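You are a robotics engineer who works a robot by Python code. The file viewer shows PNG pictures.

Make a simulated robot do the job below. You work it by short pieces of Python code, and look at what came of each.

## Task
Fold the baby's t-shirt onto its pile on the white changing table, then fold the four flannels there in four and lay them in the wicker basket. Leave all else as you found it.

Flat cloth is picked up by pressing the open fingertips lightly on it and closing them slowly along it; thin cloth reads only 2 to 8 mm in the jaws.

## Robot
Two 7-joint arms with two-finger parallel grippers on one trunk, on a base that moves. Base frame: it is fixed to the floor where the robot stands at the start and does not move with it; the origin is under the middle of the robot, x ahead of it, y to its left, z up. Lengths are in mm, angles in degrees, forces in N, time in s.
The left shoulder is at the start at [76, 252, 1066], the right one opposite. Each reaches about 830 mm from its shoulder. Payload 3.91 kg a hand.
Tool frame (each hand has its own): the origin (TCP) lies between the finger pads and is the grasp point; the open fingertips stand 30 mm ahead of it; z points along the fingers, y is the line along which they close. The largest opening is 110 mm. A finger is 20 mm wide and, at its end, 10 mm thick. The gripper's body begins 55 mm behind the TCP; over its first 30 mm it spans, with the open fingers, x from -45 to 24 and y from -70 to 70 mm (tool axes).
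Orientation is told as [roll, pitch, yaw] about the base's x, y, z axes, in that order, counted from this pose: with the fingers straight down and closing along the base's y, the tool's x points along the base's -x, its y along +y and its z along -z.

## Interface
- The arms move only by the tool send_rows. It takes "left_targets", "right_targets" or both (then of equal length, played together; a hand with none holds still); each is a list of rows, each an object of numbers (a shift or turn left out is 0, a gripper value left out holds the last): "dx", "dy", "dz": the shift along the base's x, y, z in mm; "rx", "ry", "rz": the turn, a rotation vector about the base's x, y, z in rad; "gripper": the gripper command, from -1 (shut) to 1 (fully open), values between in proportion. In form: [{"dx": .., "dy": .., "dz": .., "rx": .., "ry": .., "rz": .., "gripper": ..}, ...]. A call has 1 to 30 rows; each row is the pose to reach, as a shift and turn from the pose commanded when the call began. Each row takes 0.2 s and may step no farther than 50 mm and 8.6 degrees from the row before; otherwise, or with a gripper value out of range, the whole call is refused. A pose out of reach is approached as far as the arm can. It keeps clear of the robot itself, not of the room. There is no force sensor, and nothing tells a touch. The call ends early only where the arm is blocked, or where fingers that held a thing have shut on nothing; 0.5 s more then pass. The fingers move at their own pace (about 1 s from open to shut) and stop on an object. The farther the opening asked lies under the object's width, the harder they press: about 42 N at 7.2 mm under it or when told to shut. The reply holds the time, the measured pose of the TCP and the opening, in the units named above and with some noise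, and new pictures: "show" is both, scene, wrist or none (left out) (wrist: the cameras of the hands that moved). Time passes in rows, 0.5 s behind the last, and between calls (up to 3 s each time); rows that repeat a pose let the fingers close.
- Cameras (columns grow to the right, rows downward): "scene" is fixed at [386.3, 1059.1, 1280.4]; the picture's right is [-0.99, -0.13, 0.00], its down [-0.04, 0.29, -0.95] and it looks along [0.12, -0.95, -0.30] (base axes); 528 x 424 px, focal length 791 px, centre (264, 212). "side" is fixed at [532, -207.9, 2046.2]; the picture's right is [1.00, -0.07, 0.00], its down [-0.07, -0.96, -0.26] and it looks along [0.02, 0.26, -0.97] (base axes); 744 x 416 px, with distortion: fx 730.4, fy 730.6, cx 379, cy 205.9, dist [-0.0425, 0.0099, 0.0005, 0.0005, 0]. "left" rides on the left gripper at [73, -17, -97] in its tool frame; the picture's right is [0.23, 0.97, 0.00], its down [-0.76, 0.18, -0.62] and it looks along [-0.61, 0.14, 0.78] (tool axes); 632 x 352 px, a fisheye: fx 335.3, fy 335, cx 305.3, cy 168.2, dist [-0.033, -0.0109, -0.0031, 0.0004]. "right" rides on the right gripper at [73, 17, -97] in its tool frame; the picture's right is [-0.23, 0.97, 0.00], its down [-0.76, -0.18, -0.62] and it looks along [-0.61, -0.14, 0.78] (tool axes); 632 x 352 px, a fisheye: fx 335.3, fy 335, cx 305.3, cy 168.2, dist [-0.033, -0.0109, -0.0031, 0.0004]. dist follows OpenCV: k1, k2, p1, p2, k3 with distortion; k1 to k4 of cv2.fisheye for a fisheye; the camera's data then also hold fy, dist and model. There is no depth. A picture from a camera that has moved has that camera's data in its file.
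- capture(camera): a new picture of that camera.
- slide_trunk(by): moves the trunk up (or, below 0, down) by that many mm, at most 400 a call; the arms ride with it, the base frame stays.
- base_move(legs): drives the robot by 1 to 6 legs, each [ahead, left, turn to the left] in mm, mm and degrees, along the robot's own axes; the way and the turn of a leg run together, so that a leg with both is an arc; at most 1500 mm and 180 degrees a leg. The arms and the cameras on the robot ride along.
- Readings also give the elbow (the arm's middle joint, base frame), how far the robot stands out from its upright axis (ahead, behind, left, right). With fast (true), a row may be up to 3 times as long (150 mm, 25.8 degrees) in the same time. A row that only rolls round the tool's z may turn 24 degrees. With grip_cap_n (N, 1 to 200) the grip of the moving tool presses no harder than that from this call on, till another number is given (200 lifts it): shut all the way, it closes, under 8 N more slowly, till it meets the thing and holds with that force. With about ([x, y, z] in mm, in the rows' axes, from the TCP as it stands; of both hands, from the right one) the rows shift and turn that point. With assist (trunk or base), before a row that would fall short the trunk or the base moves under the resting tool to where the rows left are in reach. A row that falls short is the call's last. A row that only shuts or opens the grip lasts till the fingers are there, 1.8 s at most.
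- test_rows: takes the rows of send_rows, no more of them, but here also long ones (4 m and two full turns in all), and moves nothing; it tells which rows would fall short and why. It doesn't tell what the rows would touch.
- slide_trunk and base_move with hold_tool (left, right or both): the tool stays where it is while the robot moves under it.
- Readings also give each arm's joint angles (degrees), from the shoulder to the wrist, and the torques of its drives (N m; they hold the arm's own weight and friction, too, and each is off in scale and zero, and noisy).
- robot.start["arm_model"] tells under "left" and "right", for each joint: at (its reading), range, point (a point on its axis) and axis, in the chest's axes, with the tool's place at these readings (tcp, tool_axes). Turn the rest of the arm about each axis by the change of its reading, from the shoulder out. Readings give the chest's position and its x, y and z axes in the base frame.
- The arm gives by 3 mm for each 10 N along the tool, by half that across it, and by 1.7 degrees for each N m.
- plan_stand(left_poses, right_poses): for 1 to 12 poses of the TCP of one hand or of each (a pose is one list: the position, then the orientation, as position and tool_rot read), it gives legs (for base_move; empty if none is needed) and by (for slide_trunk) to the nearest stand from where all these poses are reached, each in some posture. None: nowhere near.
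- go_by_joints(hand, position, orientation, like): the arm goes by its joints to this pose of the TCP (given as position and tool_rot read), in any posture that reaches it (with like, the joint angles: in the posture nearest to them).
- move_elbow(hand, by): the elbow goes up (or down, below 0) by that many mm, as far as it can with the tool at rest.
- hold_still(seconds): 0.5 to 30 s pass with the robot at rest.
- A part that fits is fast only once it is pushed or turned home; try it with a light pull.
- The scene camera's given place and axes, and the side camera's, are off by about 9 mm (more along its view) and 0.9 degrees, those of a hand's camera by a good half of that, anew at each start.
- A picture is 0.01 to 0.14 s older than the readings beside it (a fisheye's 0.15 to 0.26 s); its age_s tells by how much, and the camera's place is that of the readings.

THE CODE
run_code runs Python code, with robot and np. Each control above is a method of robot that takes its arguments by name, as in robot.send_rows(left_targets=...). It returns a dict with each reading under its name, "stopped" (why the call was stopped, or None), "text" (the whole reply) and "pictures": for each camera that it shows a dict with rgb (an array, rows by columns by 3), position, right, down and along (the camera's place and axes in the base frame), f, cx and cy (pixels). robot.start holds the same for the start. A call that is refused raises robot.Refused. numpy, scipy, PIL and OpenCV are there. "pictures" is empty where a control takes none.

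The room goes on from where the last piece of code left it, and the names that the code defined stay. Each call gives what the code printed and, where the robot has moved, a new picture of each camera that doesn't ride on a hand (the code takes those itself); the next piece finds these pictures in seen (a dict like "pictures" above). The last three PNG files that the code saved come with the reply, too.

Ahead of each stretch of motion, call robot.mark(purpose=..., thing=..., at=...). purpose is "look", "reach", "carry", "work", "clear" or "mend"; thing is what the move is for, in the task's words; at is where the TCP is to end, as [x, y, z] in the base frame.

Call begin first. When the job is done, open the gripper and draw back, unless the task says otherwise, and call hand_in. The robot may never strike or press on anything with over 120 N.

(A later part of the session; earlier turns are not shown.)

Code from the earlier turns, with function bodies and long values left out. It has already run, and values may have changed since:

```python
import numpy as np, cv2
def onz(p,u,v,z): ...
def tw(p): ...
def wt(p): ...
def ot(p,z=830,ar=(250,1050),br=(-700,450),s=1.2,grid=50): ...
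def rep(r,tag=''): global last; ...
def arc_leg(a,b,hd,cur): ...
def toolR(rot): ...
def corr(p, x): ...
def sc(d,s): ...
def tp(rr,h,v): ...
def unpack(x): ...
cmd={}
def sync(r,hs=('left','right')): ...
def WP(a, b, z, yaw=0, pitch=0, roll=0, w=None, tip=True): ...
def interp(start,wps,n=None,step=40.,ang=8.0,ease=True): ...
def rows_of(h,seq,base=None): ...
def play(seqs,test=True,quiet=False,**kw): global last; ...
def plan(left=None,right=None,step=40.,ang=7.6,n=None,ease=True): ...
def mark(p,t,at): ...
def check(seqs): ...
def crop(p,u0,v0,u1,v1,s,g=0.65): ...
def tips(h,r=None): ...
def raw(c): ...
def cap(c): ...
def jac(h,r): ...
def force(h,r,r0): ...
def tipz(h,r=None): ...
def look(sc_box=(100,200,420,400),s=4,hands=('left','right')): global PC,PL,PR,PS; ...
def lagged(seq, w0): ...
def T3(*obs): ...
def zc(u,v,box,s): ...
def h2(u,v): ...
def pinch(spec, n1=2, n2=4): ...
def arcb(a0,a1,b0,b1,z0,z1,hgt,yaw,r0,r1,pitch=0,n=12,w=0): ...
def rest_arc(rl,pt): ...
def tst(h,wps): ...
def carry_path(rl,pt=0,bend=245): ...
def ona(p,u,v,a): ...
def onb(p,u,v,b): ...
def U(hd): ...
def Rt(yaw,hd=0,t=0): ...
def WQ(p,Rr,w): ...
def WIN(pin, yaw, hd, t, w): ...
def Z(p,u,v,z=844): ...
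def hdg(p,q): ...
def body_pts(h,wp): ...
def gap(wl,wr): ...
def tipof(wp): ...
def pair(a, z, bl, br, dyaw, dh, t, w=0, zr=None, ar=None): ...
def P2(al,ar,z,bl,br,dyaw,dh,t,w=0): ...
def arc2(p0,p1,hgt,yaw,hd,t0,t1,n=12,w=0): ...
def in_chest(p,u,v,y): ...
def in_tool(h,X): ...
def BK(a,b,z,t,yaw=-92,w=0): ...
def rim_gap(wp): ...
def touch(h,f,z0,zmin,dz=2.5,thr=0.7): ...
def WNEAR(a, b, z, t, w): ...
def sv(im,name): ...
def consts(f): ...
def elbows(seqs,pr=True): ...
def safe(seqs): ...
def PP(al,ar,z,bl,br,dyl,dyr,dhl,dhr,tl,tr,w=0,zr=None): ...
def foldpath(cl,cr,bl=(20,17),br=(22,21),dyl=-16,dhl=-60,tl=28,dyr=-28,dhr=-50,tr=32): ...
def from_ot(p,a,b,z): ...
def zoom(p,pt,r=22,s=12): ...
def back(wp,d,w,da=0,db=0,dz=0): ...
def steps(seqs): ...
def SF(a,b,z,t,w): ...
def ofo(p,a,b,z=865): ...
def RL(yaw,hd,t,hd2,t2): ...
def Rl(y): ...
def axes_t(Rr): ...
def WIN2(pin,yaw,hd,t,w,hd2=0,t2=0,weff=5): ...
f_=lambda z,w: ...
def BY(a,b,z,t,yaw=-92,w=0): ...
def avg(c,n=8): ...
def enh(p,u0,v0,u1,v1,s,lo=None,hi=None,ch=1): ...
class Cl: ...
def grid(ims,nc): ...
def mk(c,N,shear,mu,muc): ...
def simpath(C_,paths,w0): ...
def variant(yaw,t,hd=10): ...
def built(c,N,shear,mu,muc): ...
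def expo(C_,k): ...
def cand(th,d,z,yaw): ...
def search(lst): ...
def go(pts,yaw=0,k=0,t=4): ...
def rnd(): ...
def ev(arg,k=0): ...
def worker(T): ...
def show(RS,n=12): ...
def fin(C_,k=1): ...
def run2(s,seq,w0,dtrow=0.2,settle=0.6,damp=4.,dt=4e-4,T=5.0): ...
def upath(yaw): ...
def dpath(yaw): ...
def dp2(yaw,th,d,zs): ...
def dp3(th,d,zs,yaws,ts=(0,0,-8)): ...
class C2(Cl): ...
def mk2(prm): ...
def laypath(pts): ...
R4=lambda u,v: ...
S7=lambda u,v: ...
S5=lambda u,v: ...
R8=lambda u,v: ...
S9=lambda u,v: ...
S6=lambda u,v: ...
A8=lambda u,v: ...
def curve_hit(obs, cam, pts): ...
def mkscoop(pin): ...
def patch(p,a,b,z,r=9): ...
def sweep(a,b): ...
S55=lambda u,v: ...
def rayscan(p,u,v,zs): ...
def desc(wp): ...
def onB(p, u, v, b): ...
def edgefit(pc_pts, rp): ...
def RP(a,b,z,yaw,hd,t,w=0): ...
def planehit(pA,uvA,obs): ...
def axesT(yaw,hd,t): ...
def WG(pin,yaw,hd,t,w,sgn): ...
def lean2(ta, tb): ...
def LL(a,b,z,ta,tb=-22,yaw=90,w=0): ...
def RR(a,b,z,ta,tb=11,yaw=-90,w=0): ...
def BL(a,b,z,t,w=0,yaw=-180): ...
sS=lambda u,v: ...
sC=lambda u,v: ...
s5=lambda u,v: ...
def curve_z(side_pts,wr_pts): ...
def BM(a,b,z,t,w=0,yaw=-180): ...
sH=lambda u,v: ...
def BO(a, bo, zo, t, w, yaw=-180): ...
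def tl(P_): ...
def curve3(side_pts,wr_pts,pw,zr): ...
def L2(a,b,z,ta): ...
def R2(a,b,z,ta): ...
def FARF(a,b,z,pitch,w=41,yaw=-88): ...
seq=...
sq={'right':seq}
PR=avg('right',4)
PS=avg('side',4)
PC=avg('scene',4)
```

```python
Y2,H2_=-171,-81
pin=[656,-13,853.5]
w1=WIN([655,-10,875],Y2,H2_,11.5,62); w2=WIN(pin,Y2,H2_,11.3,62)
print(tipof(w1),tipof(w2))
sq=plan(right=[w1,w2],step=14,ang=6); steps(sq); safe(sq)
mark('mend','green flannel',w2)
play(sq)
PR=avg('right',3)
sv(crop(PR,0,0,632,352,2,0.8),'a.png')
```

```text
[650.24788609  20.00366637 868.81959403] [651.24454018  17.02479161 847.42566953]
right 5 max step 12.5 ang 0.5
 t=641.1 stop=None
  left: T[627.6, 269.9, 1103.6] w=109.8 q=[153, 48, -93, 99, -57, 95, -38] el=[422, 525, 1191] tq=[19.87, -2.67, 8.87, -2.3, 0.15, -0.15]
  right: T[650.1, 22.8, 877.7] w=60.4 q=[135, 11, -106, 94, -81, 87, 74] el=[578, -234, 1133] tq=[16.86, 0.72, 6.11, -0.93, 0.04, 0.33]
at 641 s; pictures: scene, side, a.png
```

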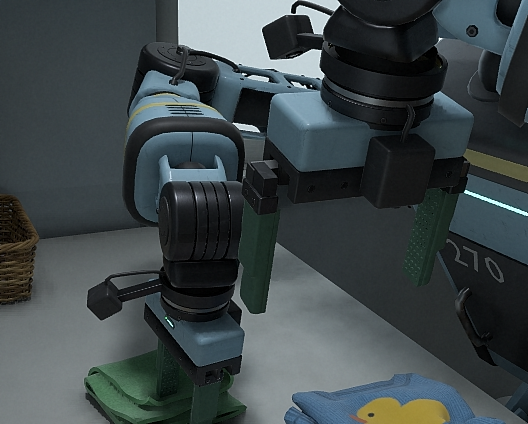

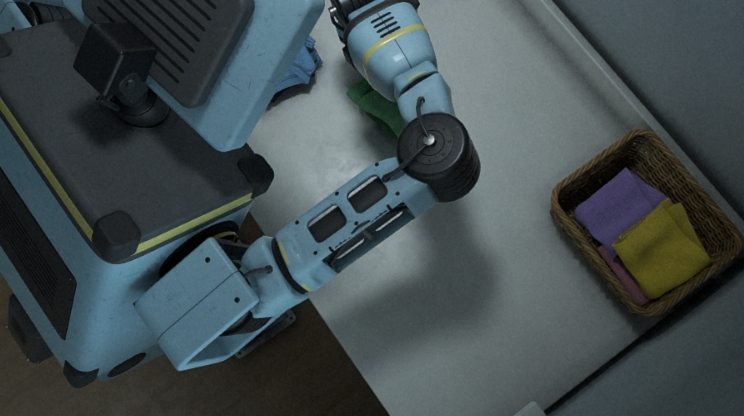

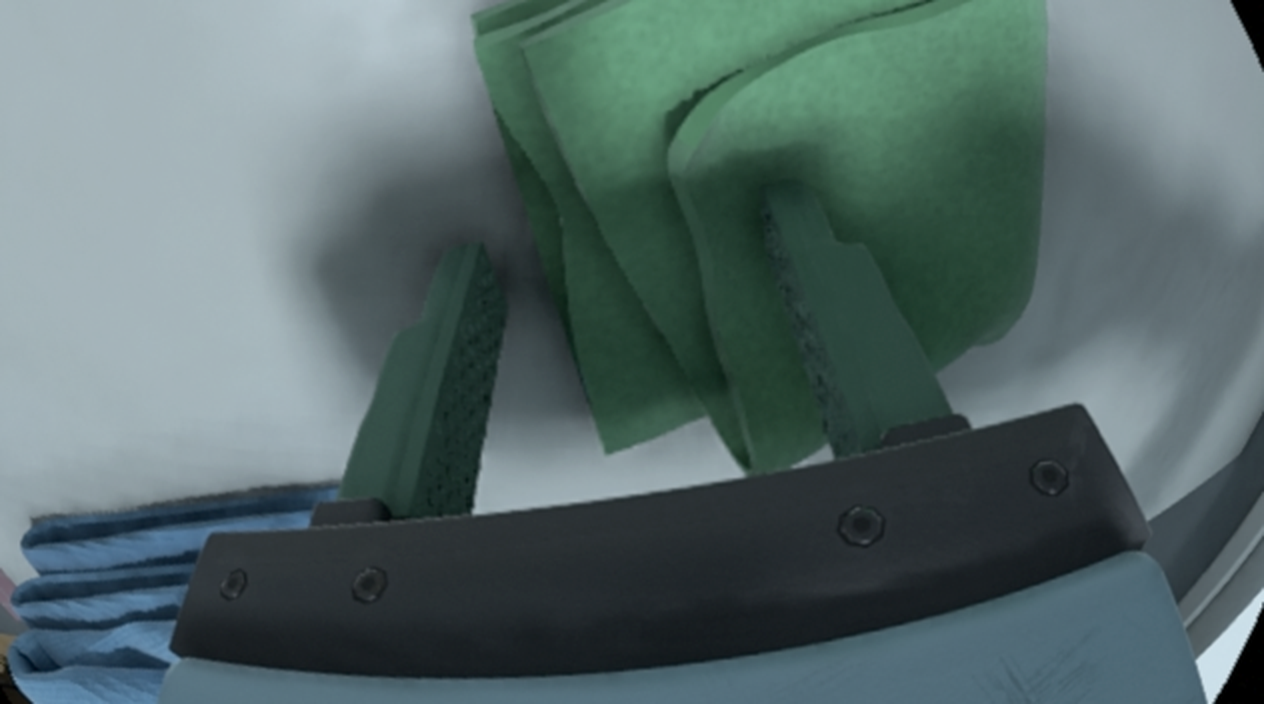

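```python
print(tipof(cmd['right']),cmd['right'][2])
PR=avg('right',5); PC=avg('scene',5)
sv(crop(PR,210,0,560,260,3.6,0.75),'a.png')
sv(crop(PC,60,320,280,424,5.5,0.7),'b.png')
for name,z,pts in (('lower',845,[(472,15),(500,115),(545,265),(607,452)]),('l3',853,[(522,42),(590,200),(690,370)]),('top',858,[(668,150),(700,290),(745,470),(740,72),(930,3)])):
    print(name,[wt(onz(PR,u/2,v/2,z)).round(0).tolist() for u,v in pts])
```

```text
[651.24454018  17.02479161 847.42566953] 62.0
lower [[705.0, 43.0, 845.0], [684.0, 41.0, 845.0], [648.0, 36.0, 845.0], [585.0, 28.0, 845.0]]
l3 [[700.0, 35.0, 853.0], [666.0, 26.0, 853.0], [616.0, 6.0, 853.0]]
top [[676.0, 10.0, 858.0], [643.0, 5.0, 858.0], [579.0, -9.0, 858.0], [690.0, -4.0, 858.0], [705.0, -48.0, 858.0]]
at 641 s; pictures: a.png, b.png
```

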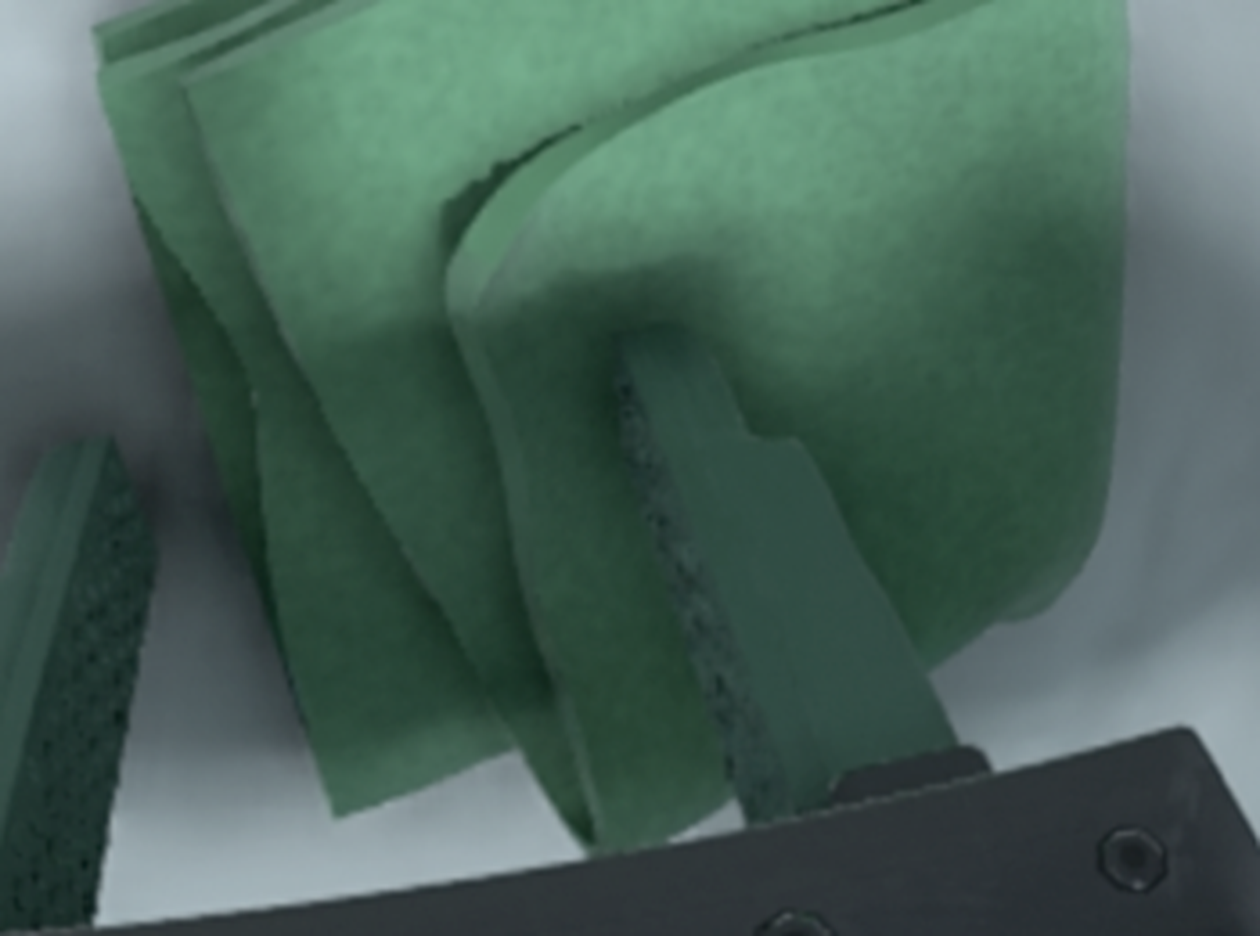

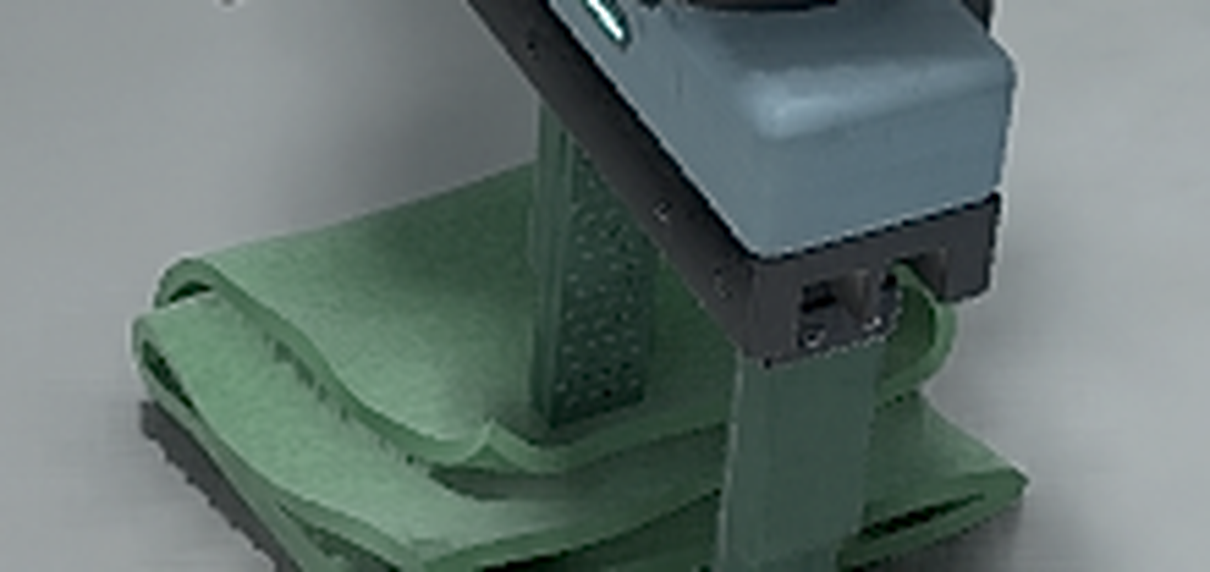

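```python
seq=lagged([WIN(pin,Y2,H2_,t,w) for w,t in [(57.5,12.1),(53,13),(48,14.2),(43,15.6),(38,17.3),(32,20),(26,23.5),(20,27),(13,30),(0,30),(0,30)]],62)
sq={'right':seq}; steps(sq); safe(sq)
mark('mend','green flannel',seq[-1])
try:
    play(sq)
except RuntimeError as e:
    print('ERR',e)
PR=avg('right',3); PC=avg('scene',3)
sv(crop(PR,0,0,632,352,2,0.8),'a.png')
sv(crop(PC,60,300,280,424,5.5,0.7),'b.png')
```

```text
right 12 max step 4.0 ang 3.5
 t=644.3 stop=None
  left: T[627.5, 269.7, 1103.8] w=109.8 q=[153, 48, -93, 99, -57, 95, -38] el=[422, 525, 1191] tq=[19.49, -2.75, 8.53, -2.61, 0.12, -0.15]
  right: T[653.4, 3.8, 879.6] w=11.4 q=[137, 2, -112, 88, -81, 99, 75] el=[575, -187, 1143] tq=[16.18, 1.23, 5.54, -1.84, -0.06, 0.09]
at 644 s; pictures: scene, side, a.png, b.png
```

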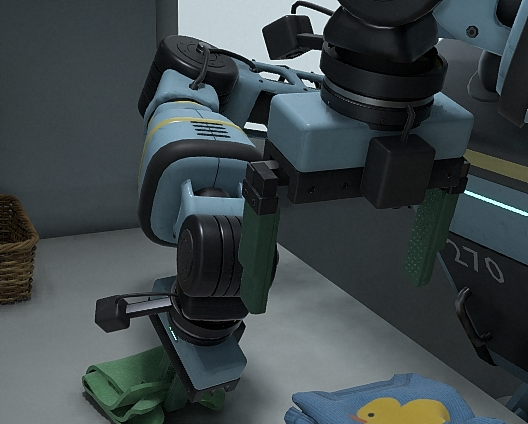

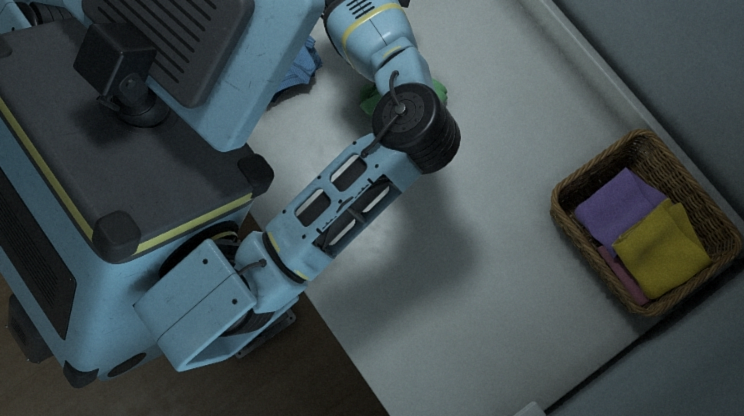

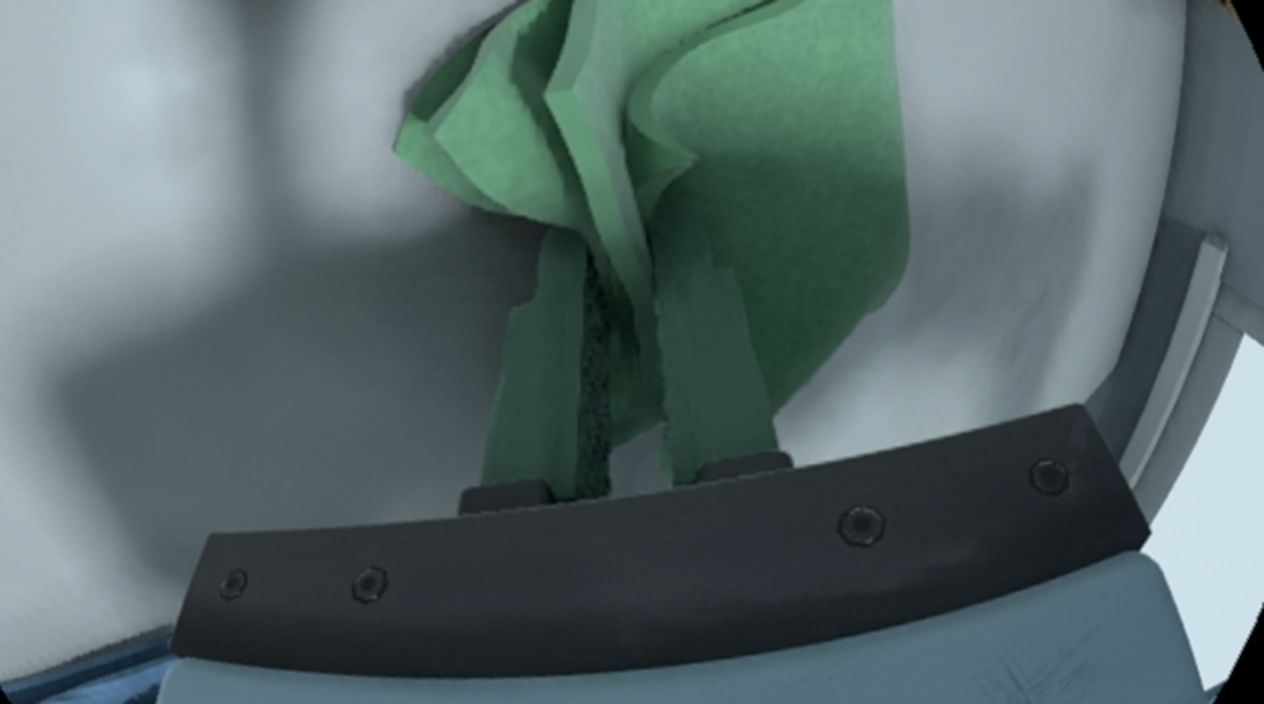

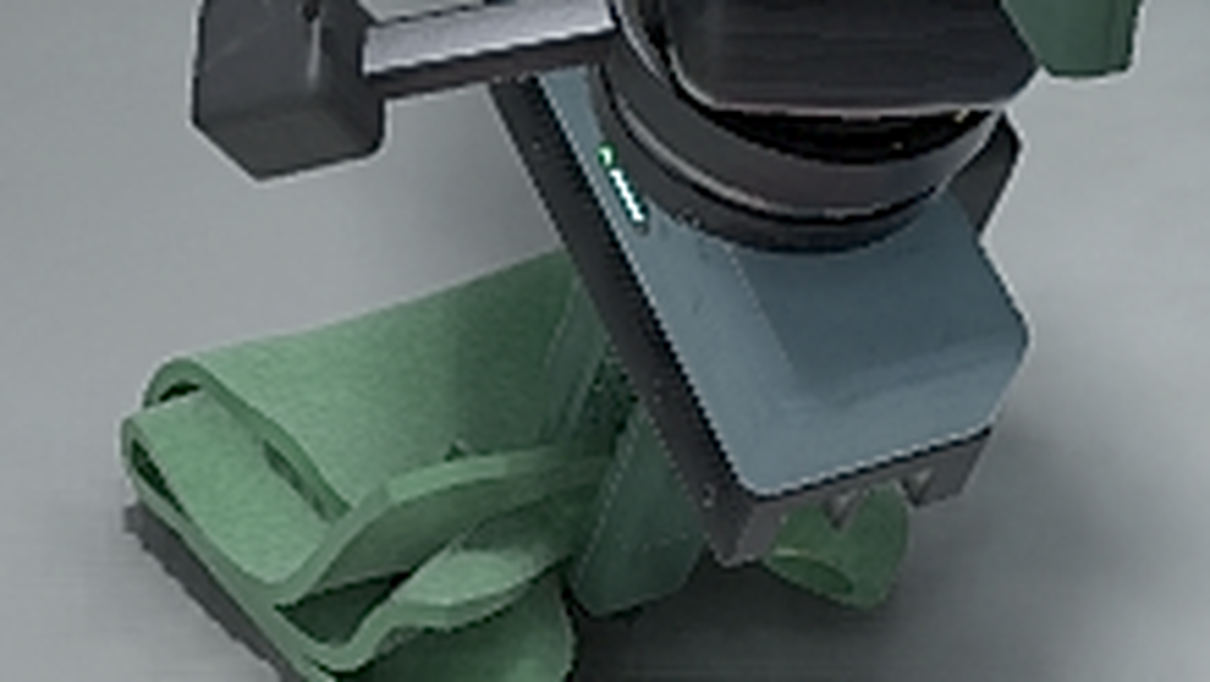

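```python
tp=tipof(cmd['right']); print(tp)
w1=RP(tp[0]+1,tp[1]-6,tp[2]+18,Y2,H2_,28,0); w2=RP(tp[0]+3,tp[1]-20,tp[2]+45,Y2,H2_,22,0)
sq=plan(right=[w1,w2],step=12,ang=5); steps(sq); safe(sq)
mark('mend','green flannel',w2)
try:
    play(sq)
except RuntimeError as e:
    print('ERR',e)
PR=avg('right',3); PC=avg('scene',3)
sv(crop(PR,0,0,632,352,2,0.8),'a.png')
sv(crop(PC,60,280,280,424,5.5,0.7),'b.png')
```

```text
[655.66130945 -10.86159202 852.25      ]
right 5 max step 11.6 ang 2.1
 t=645.7 stop=None
  left: T[627.5, 269.4, 1103.9] w=109.8 q=[153, 48, -93, 99, -57, 95, -38] el=[422, 525, 1191] tq=[19.88, -3.76, 8.82, -2.73, 0.1, -0.07]
  right: T[657.0, -20.5, 925.4] w=11.4 q=[141, 12, -107, 95, -79, 97, 72] el=[569, -241, 1167] tq=[17.41, 1.49, 6.56, -1.89, -0.08, 0.31]
at 646 s; pictures: scene, side, a.png, b.png
```

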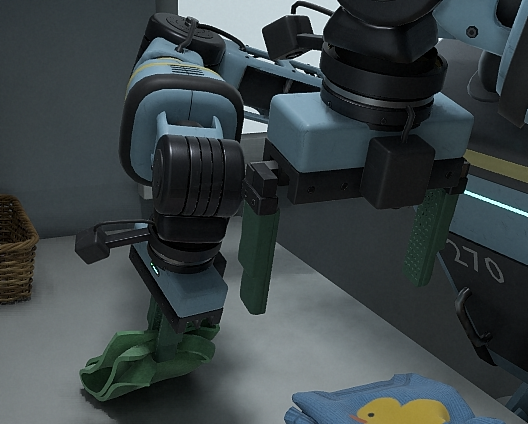

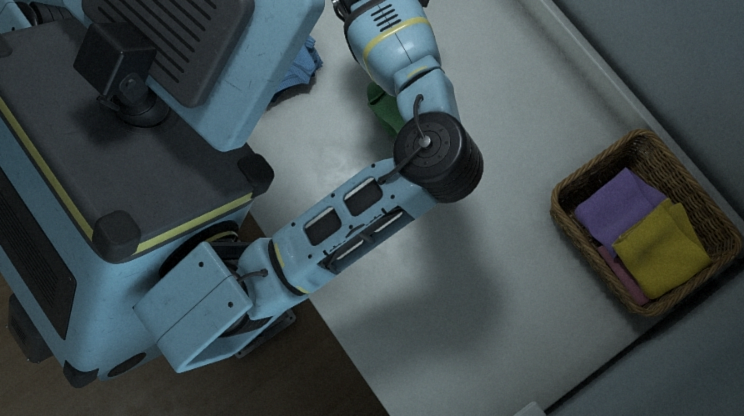

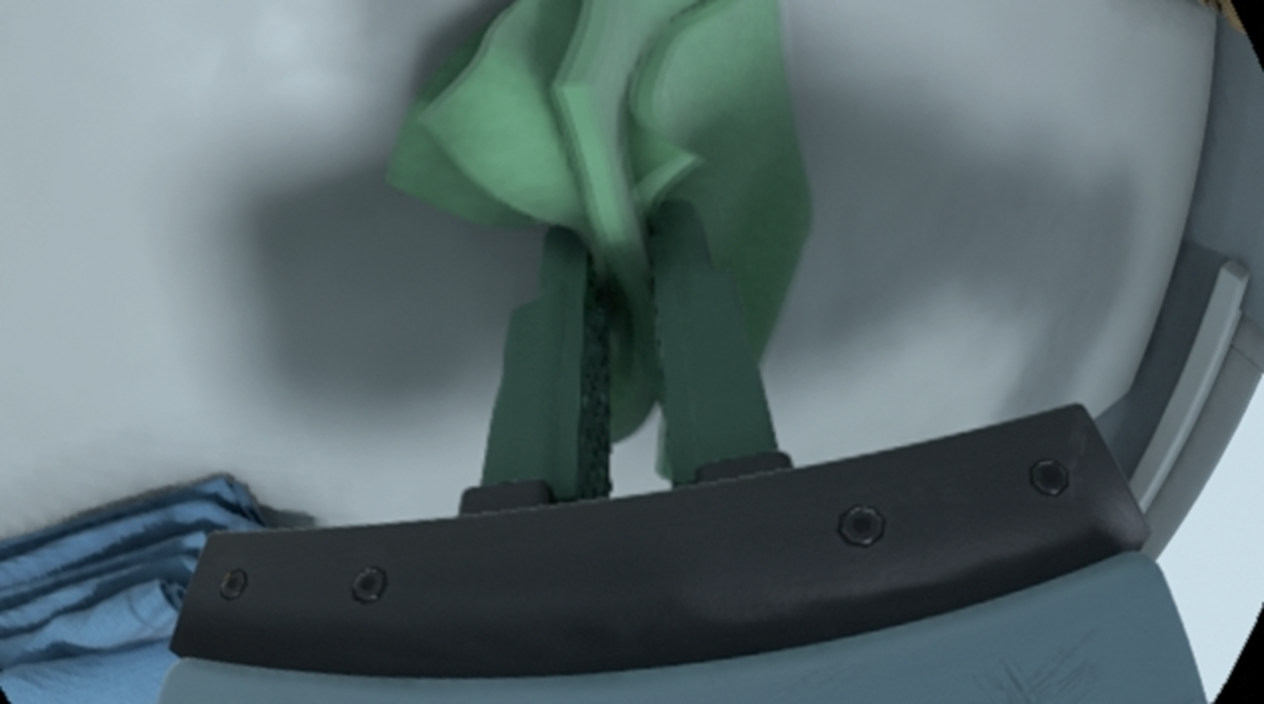

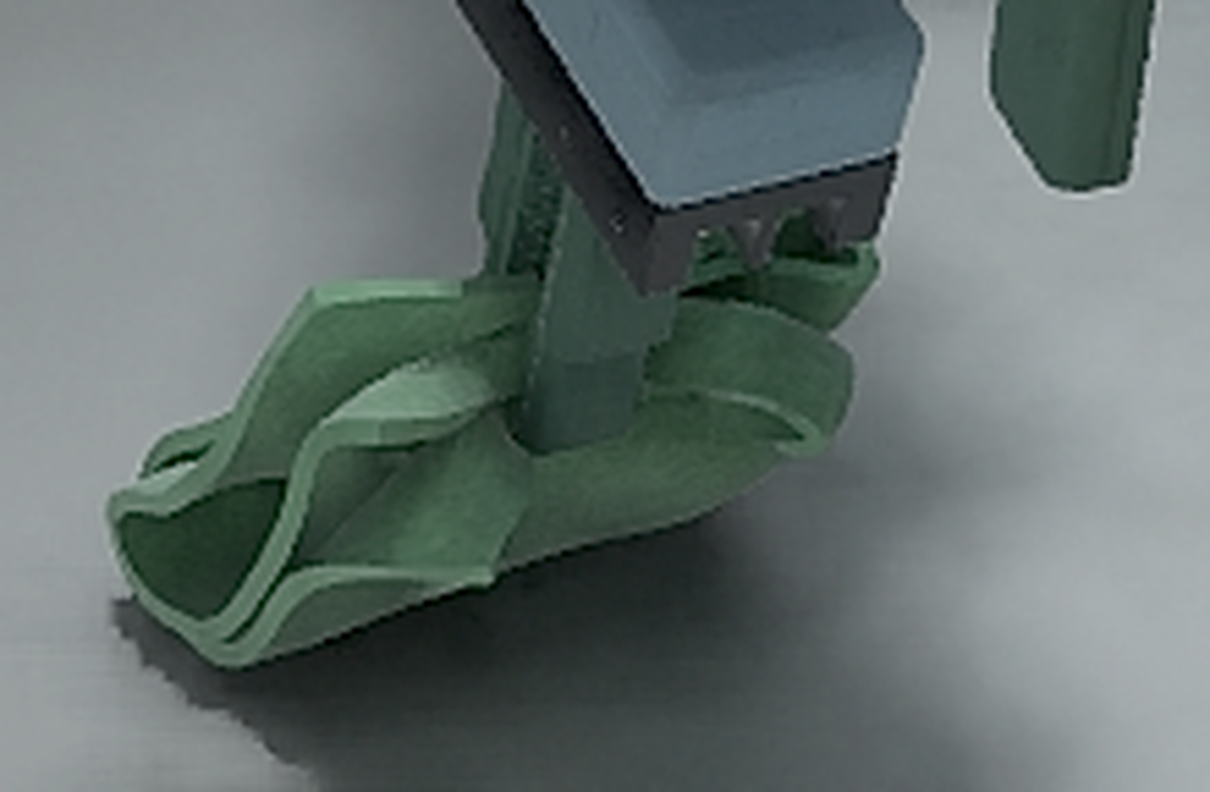

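```python
PS=avg('side',6)
sv(ot(PS,905,(700,980),(-610,-320),3.2,20),'a.png')
wps=[BL(670,-70,985,16,0,-173),BL(710,-190,1050,15,0,-177),BL(780,-360,1062,15),BL(826,-490,1045,18),BL(828,-520,1005,25),BL(828,-497,967,35),BL(828,-472,935,42),BL(828,-465,925,45)]
sq=plan(right=wps,step=36,ang=6); steps(sq); safe(sq); check(sq)
print([rim_gap(w) for w in sq['right']])
```

```text
right 21 max step 41.7 ang 5.5
right 21 err 0.0 q [139, 37, -123, 60, -109, 95, 22] elbow b -402.0 -256.0 z 1132.0 end [ 533. -385. 1132.]
every row is in reach
[92, 95, 104, 115, 128, 140, 149, 152, 148, 137, 129, 127, 132, 139, 139, 130, 93, 80, 77, 40, 12]
at 646 s; pictures: scene, side, a.png
```

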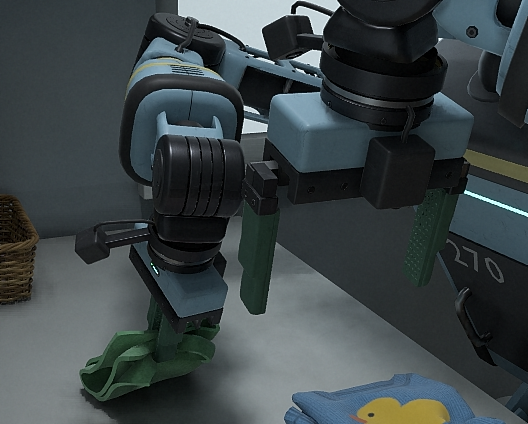

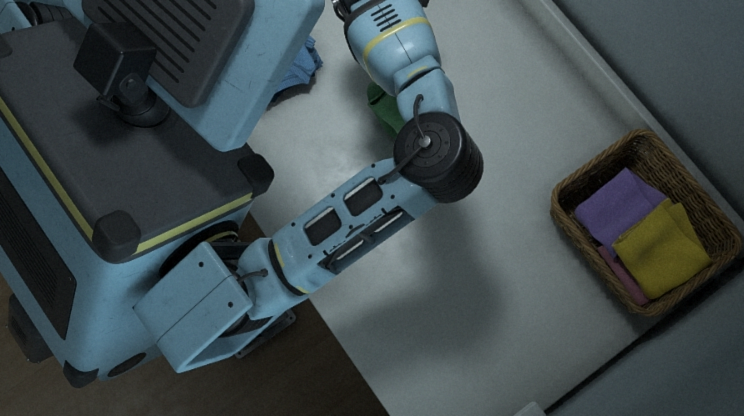

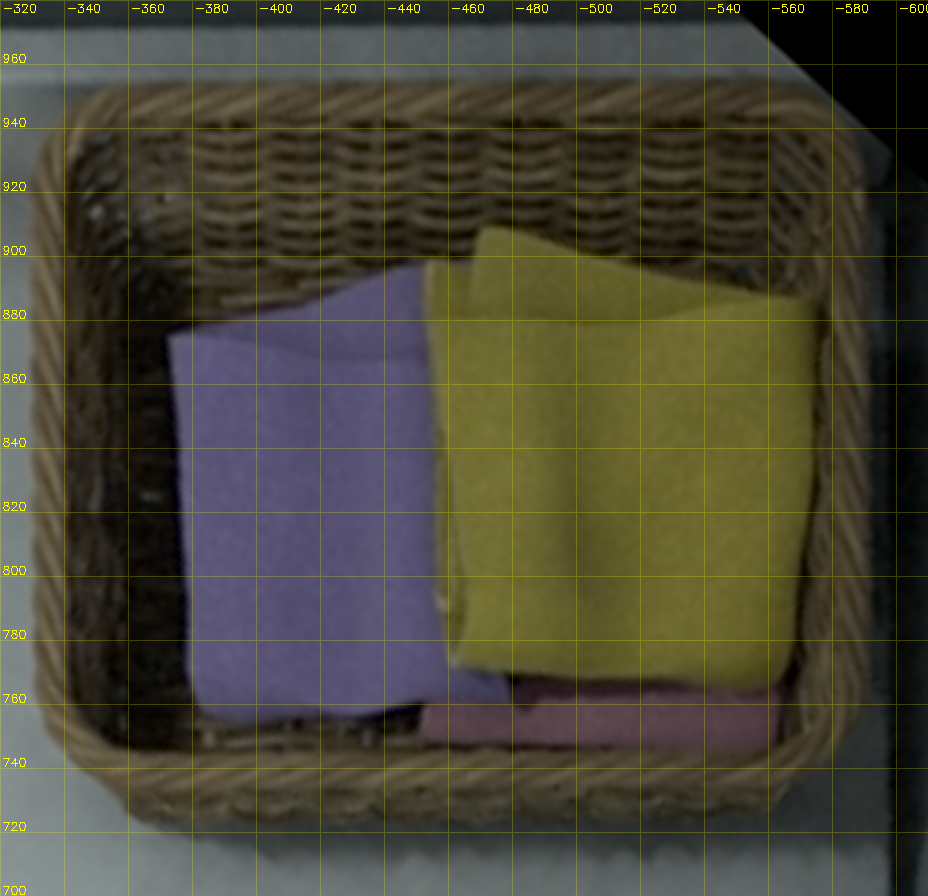

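```python
wps=[BL(670,-70,985,16,0,-173),BL(710,-190,1050,15,0,-177),BL(780,-350,1062,15),BL(824,-470,1050,18),BL(829,-510,1030,22),BL(829,-518,1010,25)]
sq=plan(right=wps,step=32,ang=6); steps(sq); safe(sq)
mark('carry','green flannel',wps[-1])
try:
    play(sq)
except RuntimeError as e:
    print('ERR',e)
PR=avg('right',3); PC=avg('scene',3); PS=avg('side',4)
sv(crop(PR,0,0,632,352,2,0.7),'a.png')
sv(crop(PS,520,100,744,340,4,0.6),'b.png')
```

```text
right 20 max step 34.9 ang 3.3
 t=650.6 stop=None
  left: T[627.6, 269.9, 1103.8] w=109.8 q=[153, 48, -93, 99, -57, 95, -38] el=[421, 525, 1190] tq=[20.23, -3.06, 8.55, -2.78, 0.09, -0.15]
  right: T[828.8, -505.9, 1036.8] w=11.0 q=[143, 37, -112, 33, -98, 97, -6] el=[528, -382, 1154] tq=[19.24, -4.18, 3.14, -1.76, -0.59, -0.02]
at 651 s; pictures: scene, side, a.png, b.png
```

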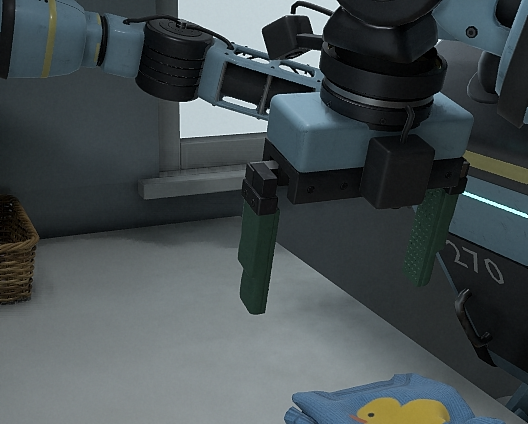

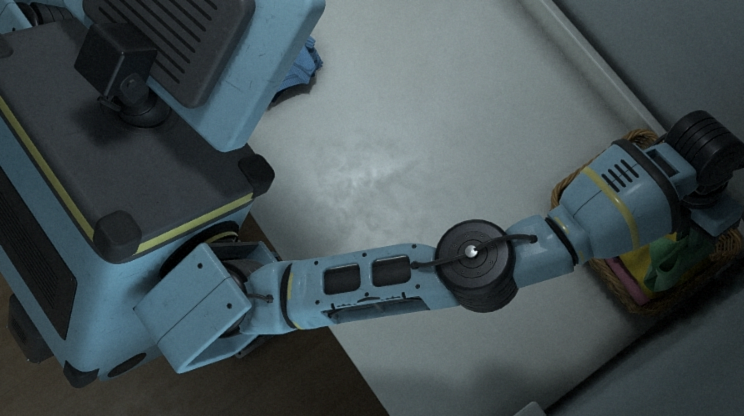

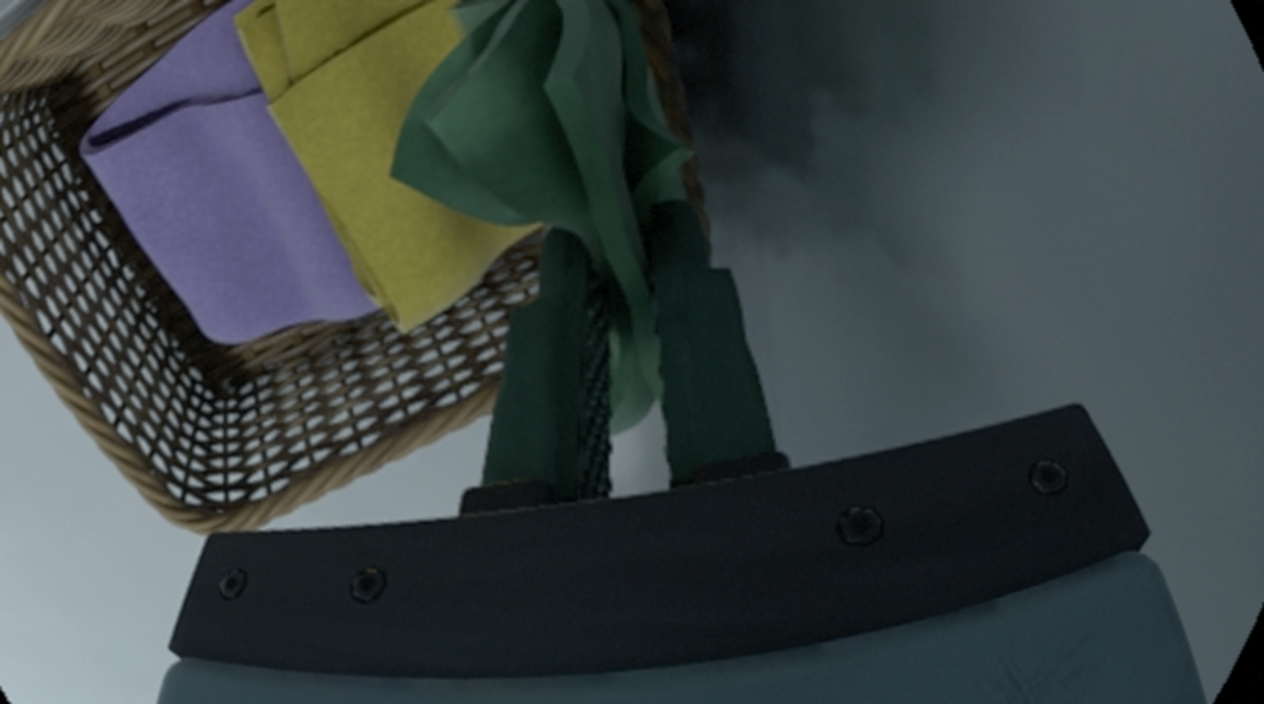

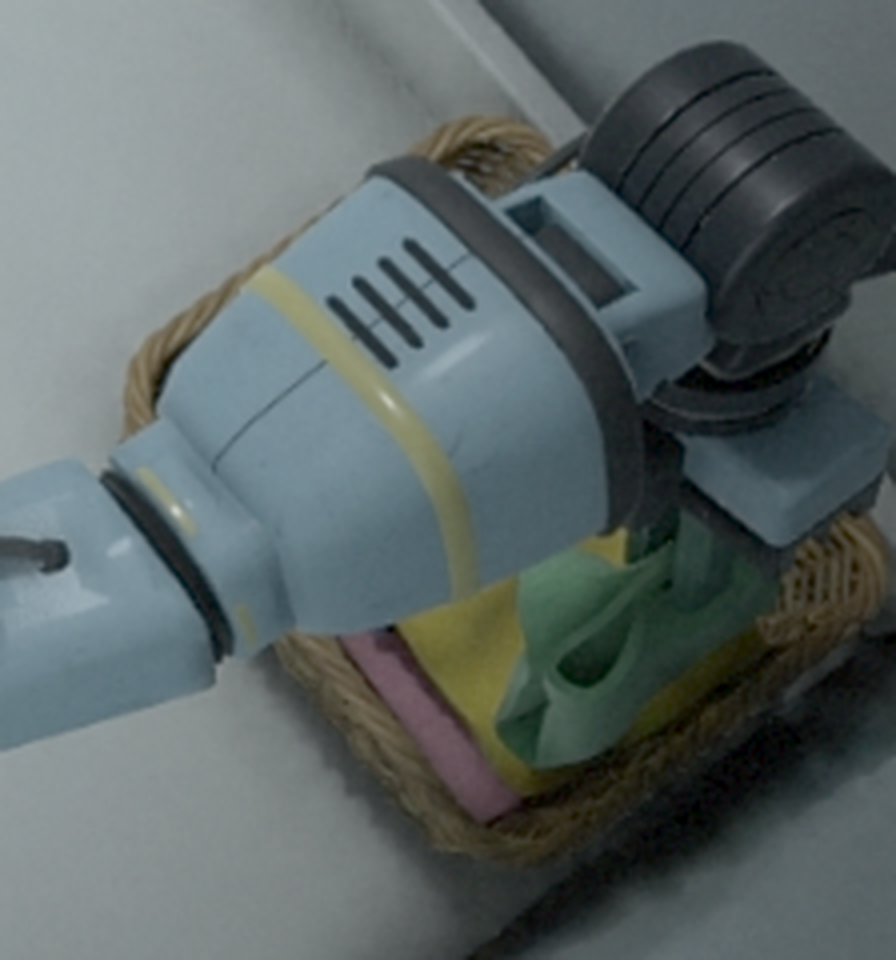

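```python
sv(ot(PS,930,(700,980),(-610,-320),3.2,20),'a.png')
for z in (920,930,945):
    print(z,[wt(onz(PS,520+u/4,100+v/4,z)).round(0).tolist() for u,v in [(498,725),(535,768),(600,755),(640,715),(775,605)]])
# yellow seen from the wrist
print([wt(onz(PR,u/2,v/2,900)).round(0).tolist() for u,v in [(270,105),(403,332),(237,18),(540,228)]])
print([wt(onz(PR,u/2,v/2,932)).round(0).tolist() for u,v in [(640,10),(690,170),(700,235)]])
```

```text
920 [[772.0, -535.0, 920.0], [773.0, -557.0, 920.0], [797.0, -568.0, 920.0], [820.0, -565.0, 920.0], [892.0, -562.0, 920.0]]
930 [[768.0, -535.0, 930.0], [769.0, -556.0, 930.0], [793.0, -567.0, 930.0], [816.0, -564.0, 930.0], [888.0, -561.0, 930.0]]
945 [[762.0, -534.0, 945.0], [763.0, -554.0, 945.0], [787.0, -565.0, 945.0], [809.0, -562.0, 945.0], [880.0, -560.0, 945.0]]
[[872.0, -447.0, 900.0], [768.0, -455.0, 900.0], [905.0, -448.0, 900.0], [784.0, -521.0, 900.0]]
[[861.0, -568.0, 932.0], [798.0, -574.0, 932.0], [771.0, -572.0, 932.0]]
at 651 s; pictures: a.png
```

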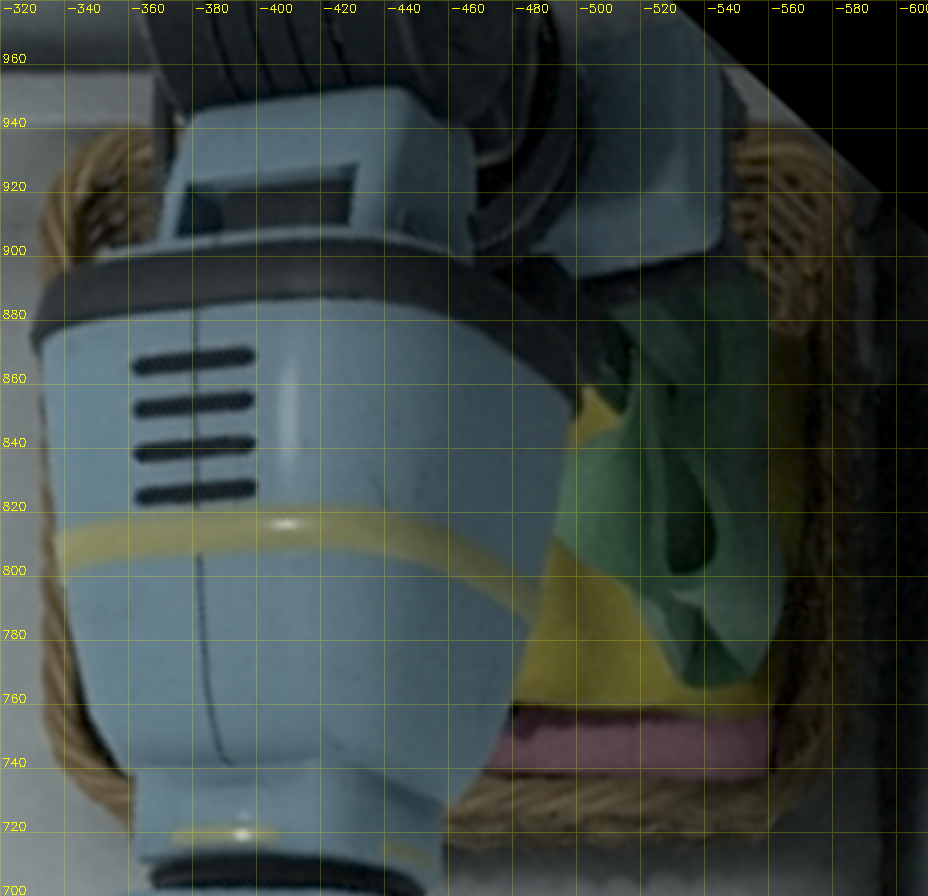

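```python
wps=[BL(830,-515,990,28),BL(830,-503,972,34),BL(830,-490,951,40),BL(830,-481,933,44),BL(830,-478,921,46)]
sq=plan(right=wps,step=12,ang=4); steps(sq); safe(sq)
print([rim_gap(w) for w in sq['right']])
assert min(rim_gap(w) for w in sq['right'])>=8
mark('carry','green flannel',wps[-1])
try:
    play(sq)
except RuntimeError as e:
    print('ERR',e)
PR=avg('right',3); PS=avg('side',4)
sv(crop(PR,0,0,632,352,2,0.7),'a.png')
sv(ot(PS,920,(700,980),(-610,-320),3.2,20),'b.png')
```

```text
right 10 max step 12.1 ang 2.9
[89, 83, 79, 78, 78, 64, 50, 37, 27, 22]
 t=653.6 stop=None
  left: T[627.7, 269.7, 1103.8] w=109.8 q=[153, 48, -93, 99, -57, 95, -38] el=[421, 525, 1190] tq=[20.22, -3.37, 8.97, -2.42, 0.11, -0.17]
  right: T[830.0, -456.5, 942.0] w=11.0 q=[139, 38, -124, 59, -109, 93, 22] el=[533, -386, 1129] tq=[18.77, -2.02, 4.49, -2.33, -0.67, 0.29]
at 654 s; pictures: scene, side, a.png, b.png
```

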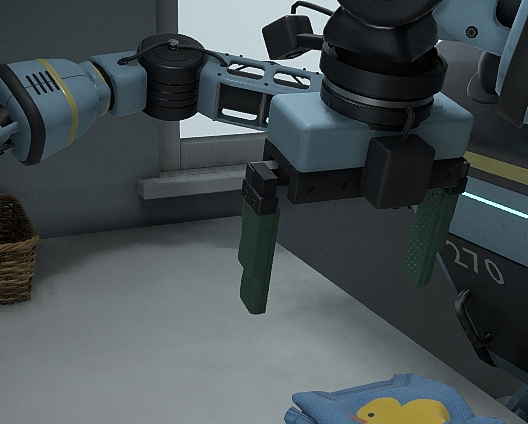

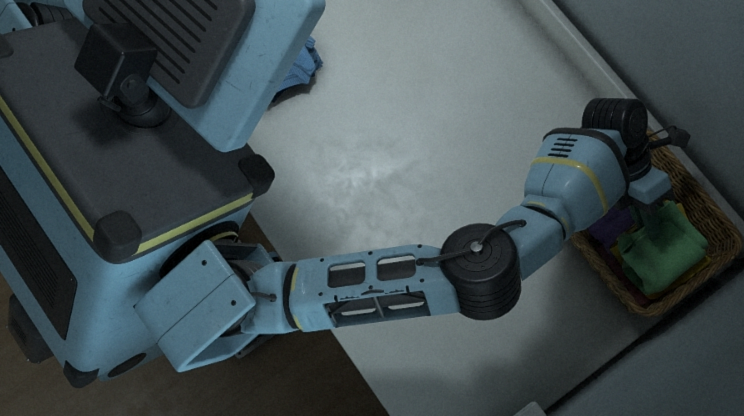

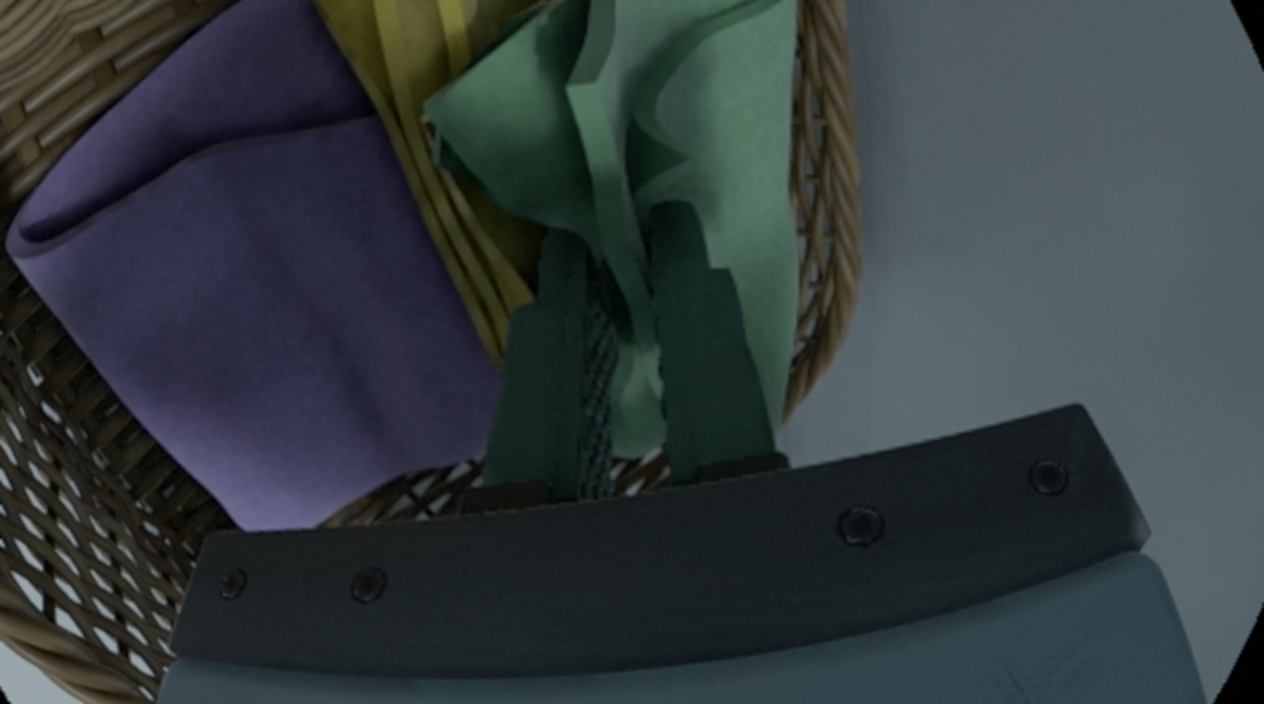

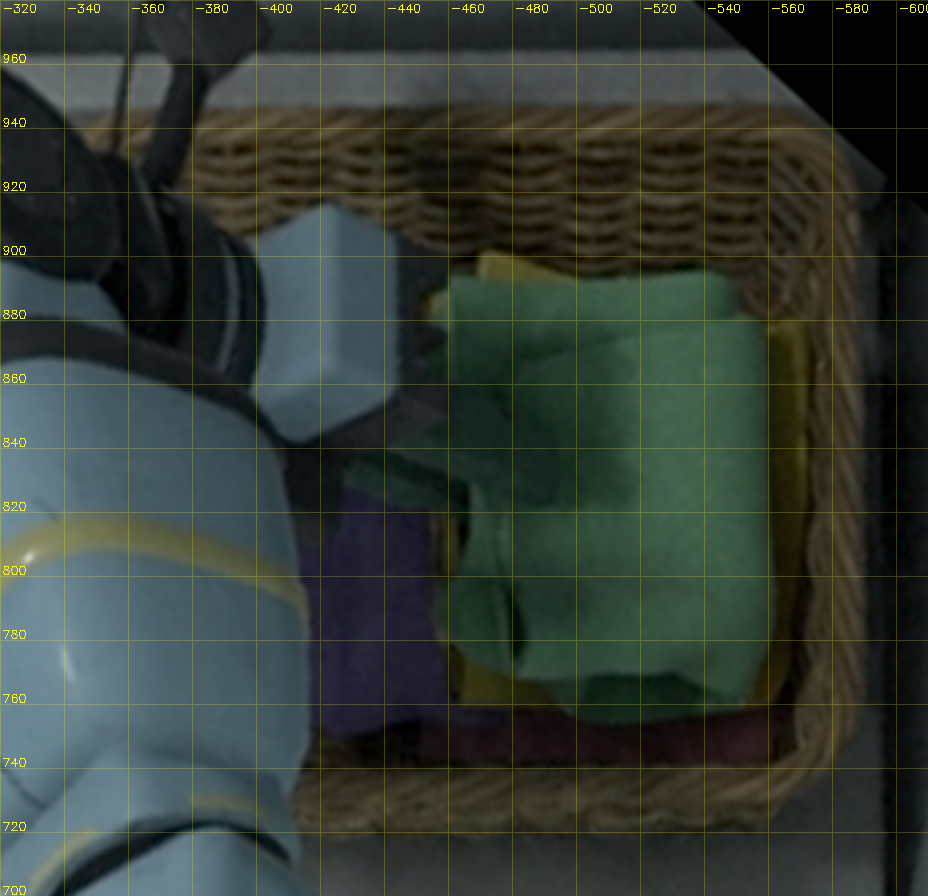

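```python
PR=avg('right',12); PS=avg('side',12)
sv(crop(PR,180,0,400,240,5,0.5),'a.png')
sv(crop(PS,600,180,730,310,8,0.5),'b.png')
```

```text
at 654 s; pictures: a.png, b.png
```

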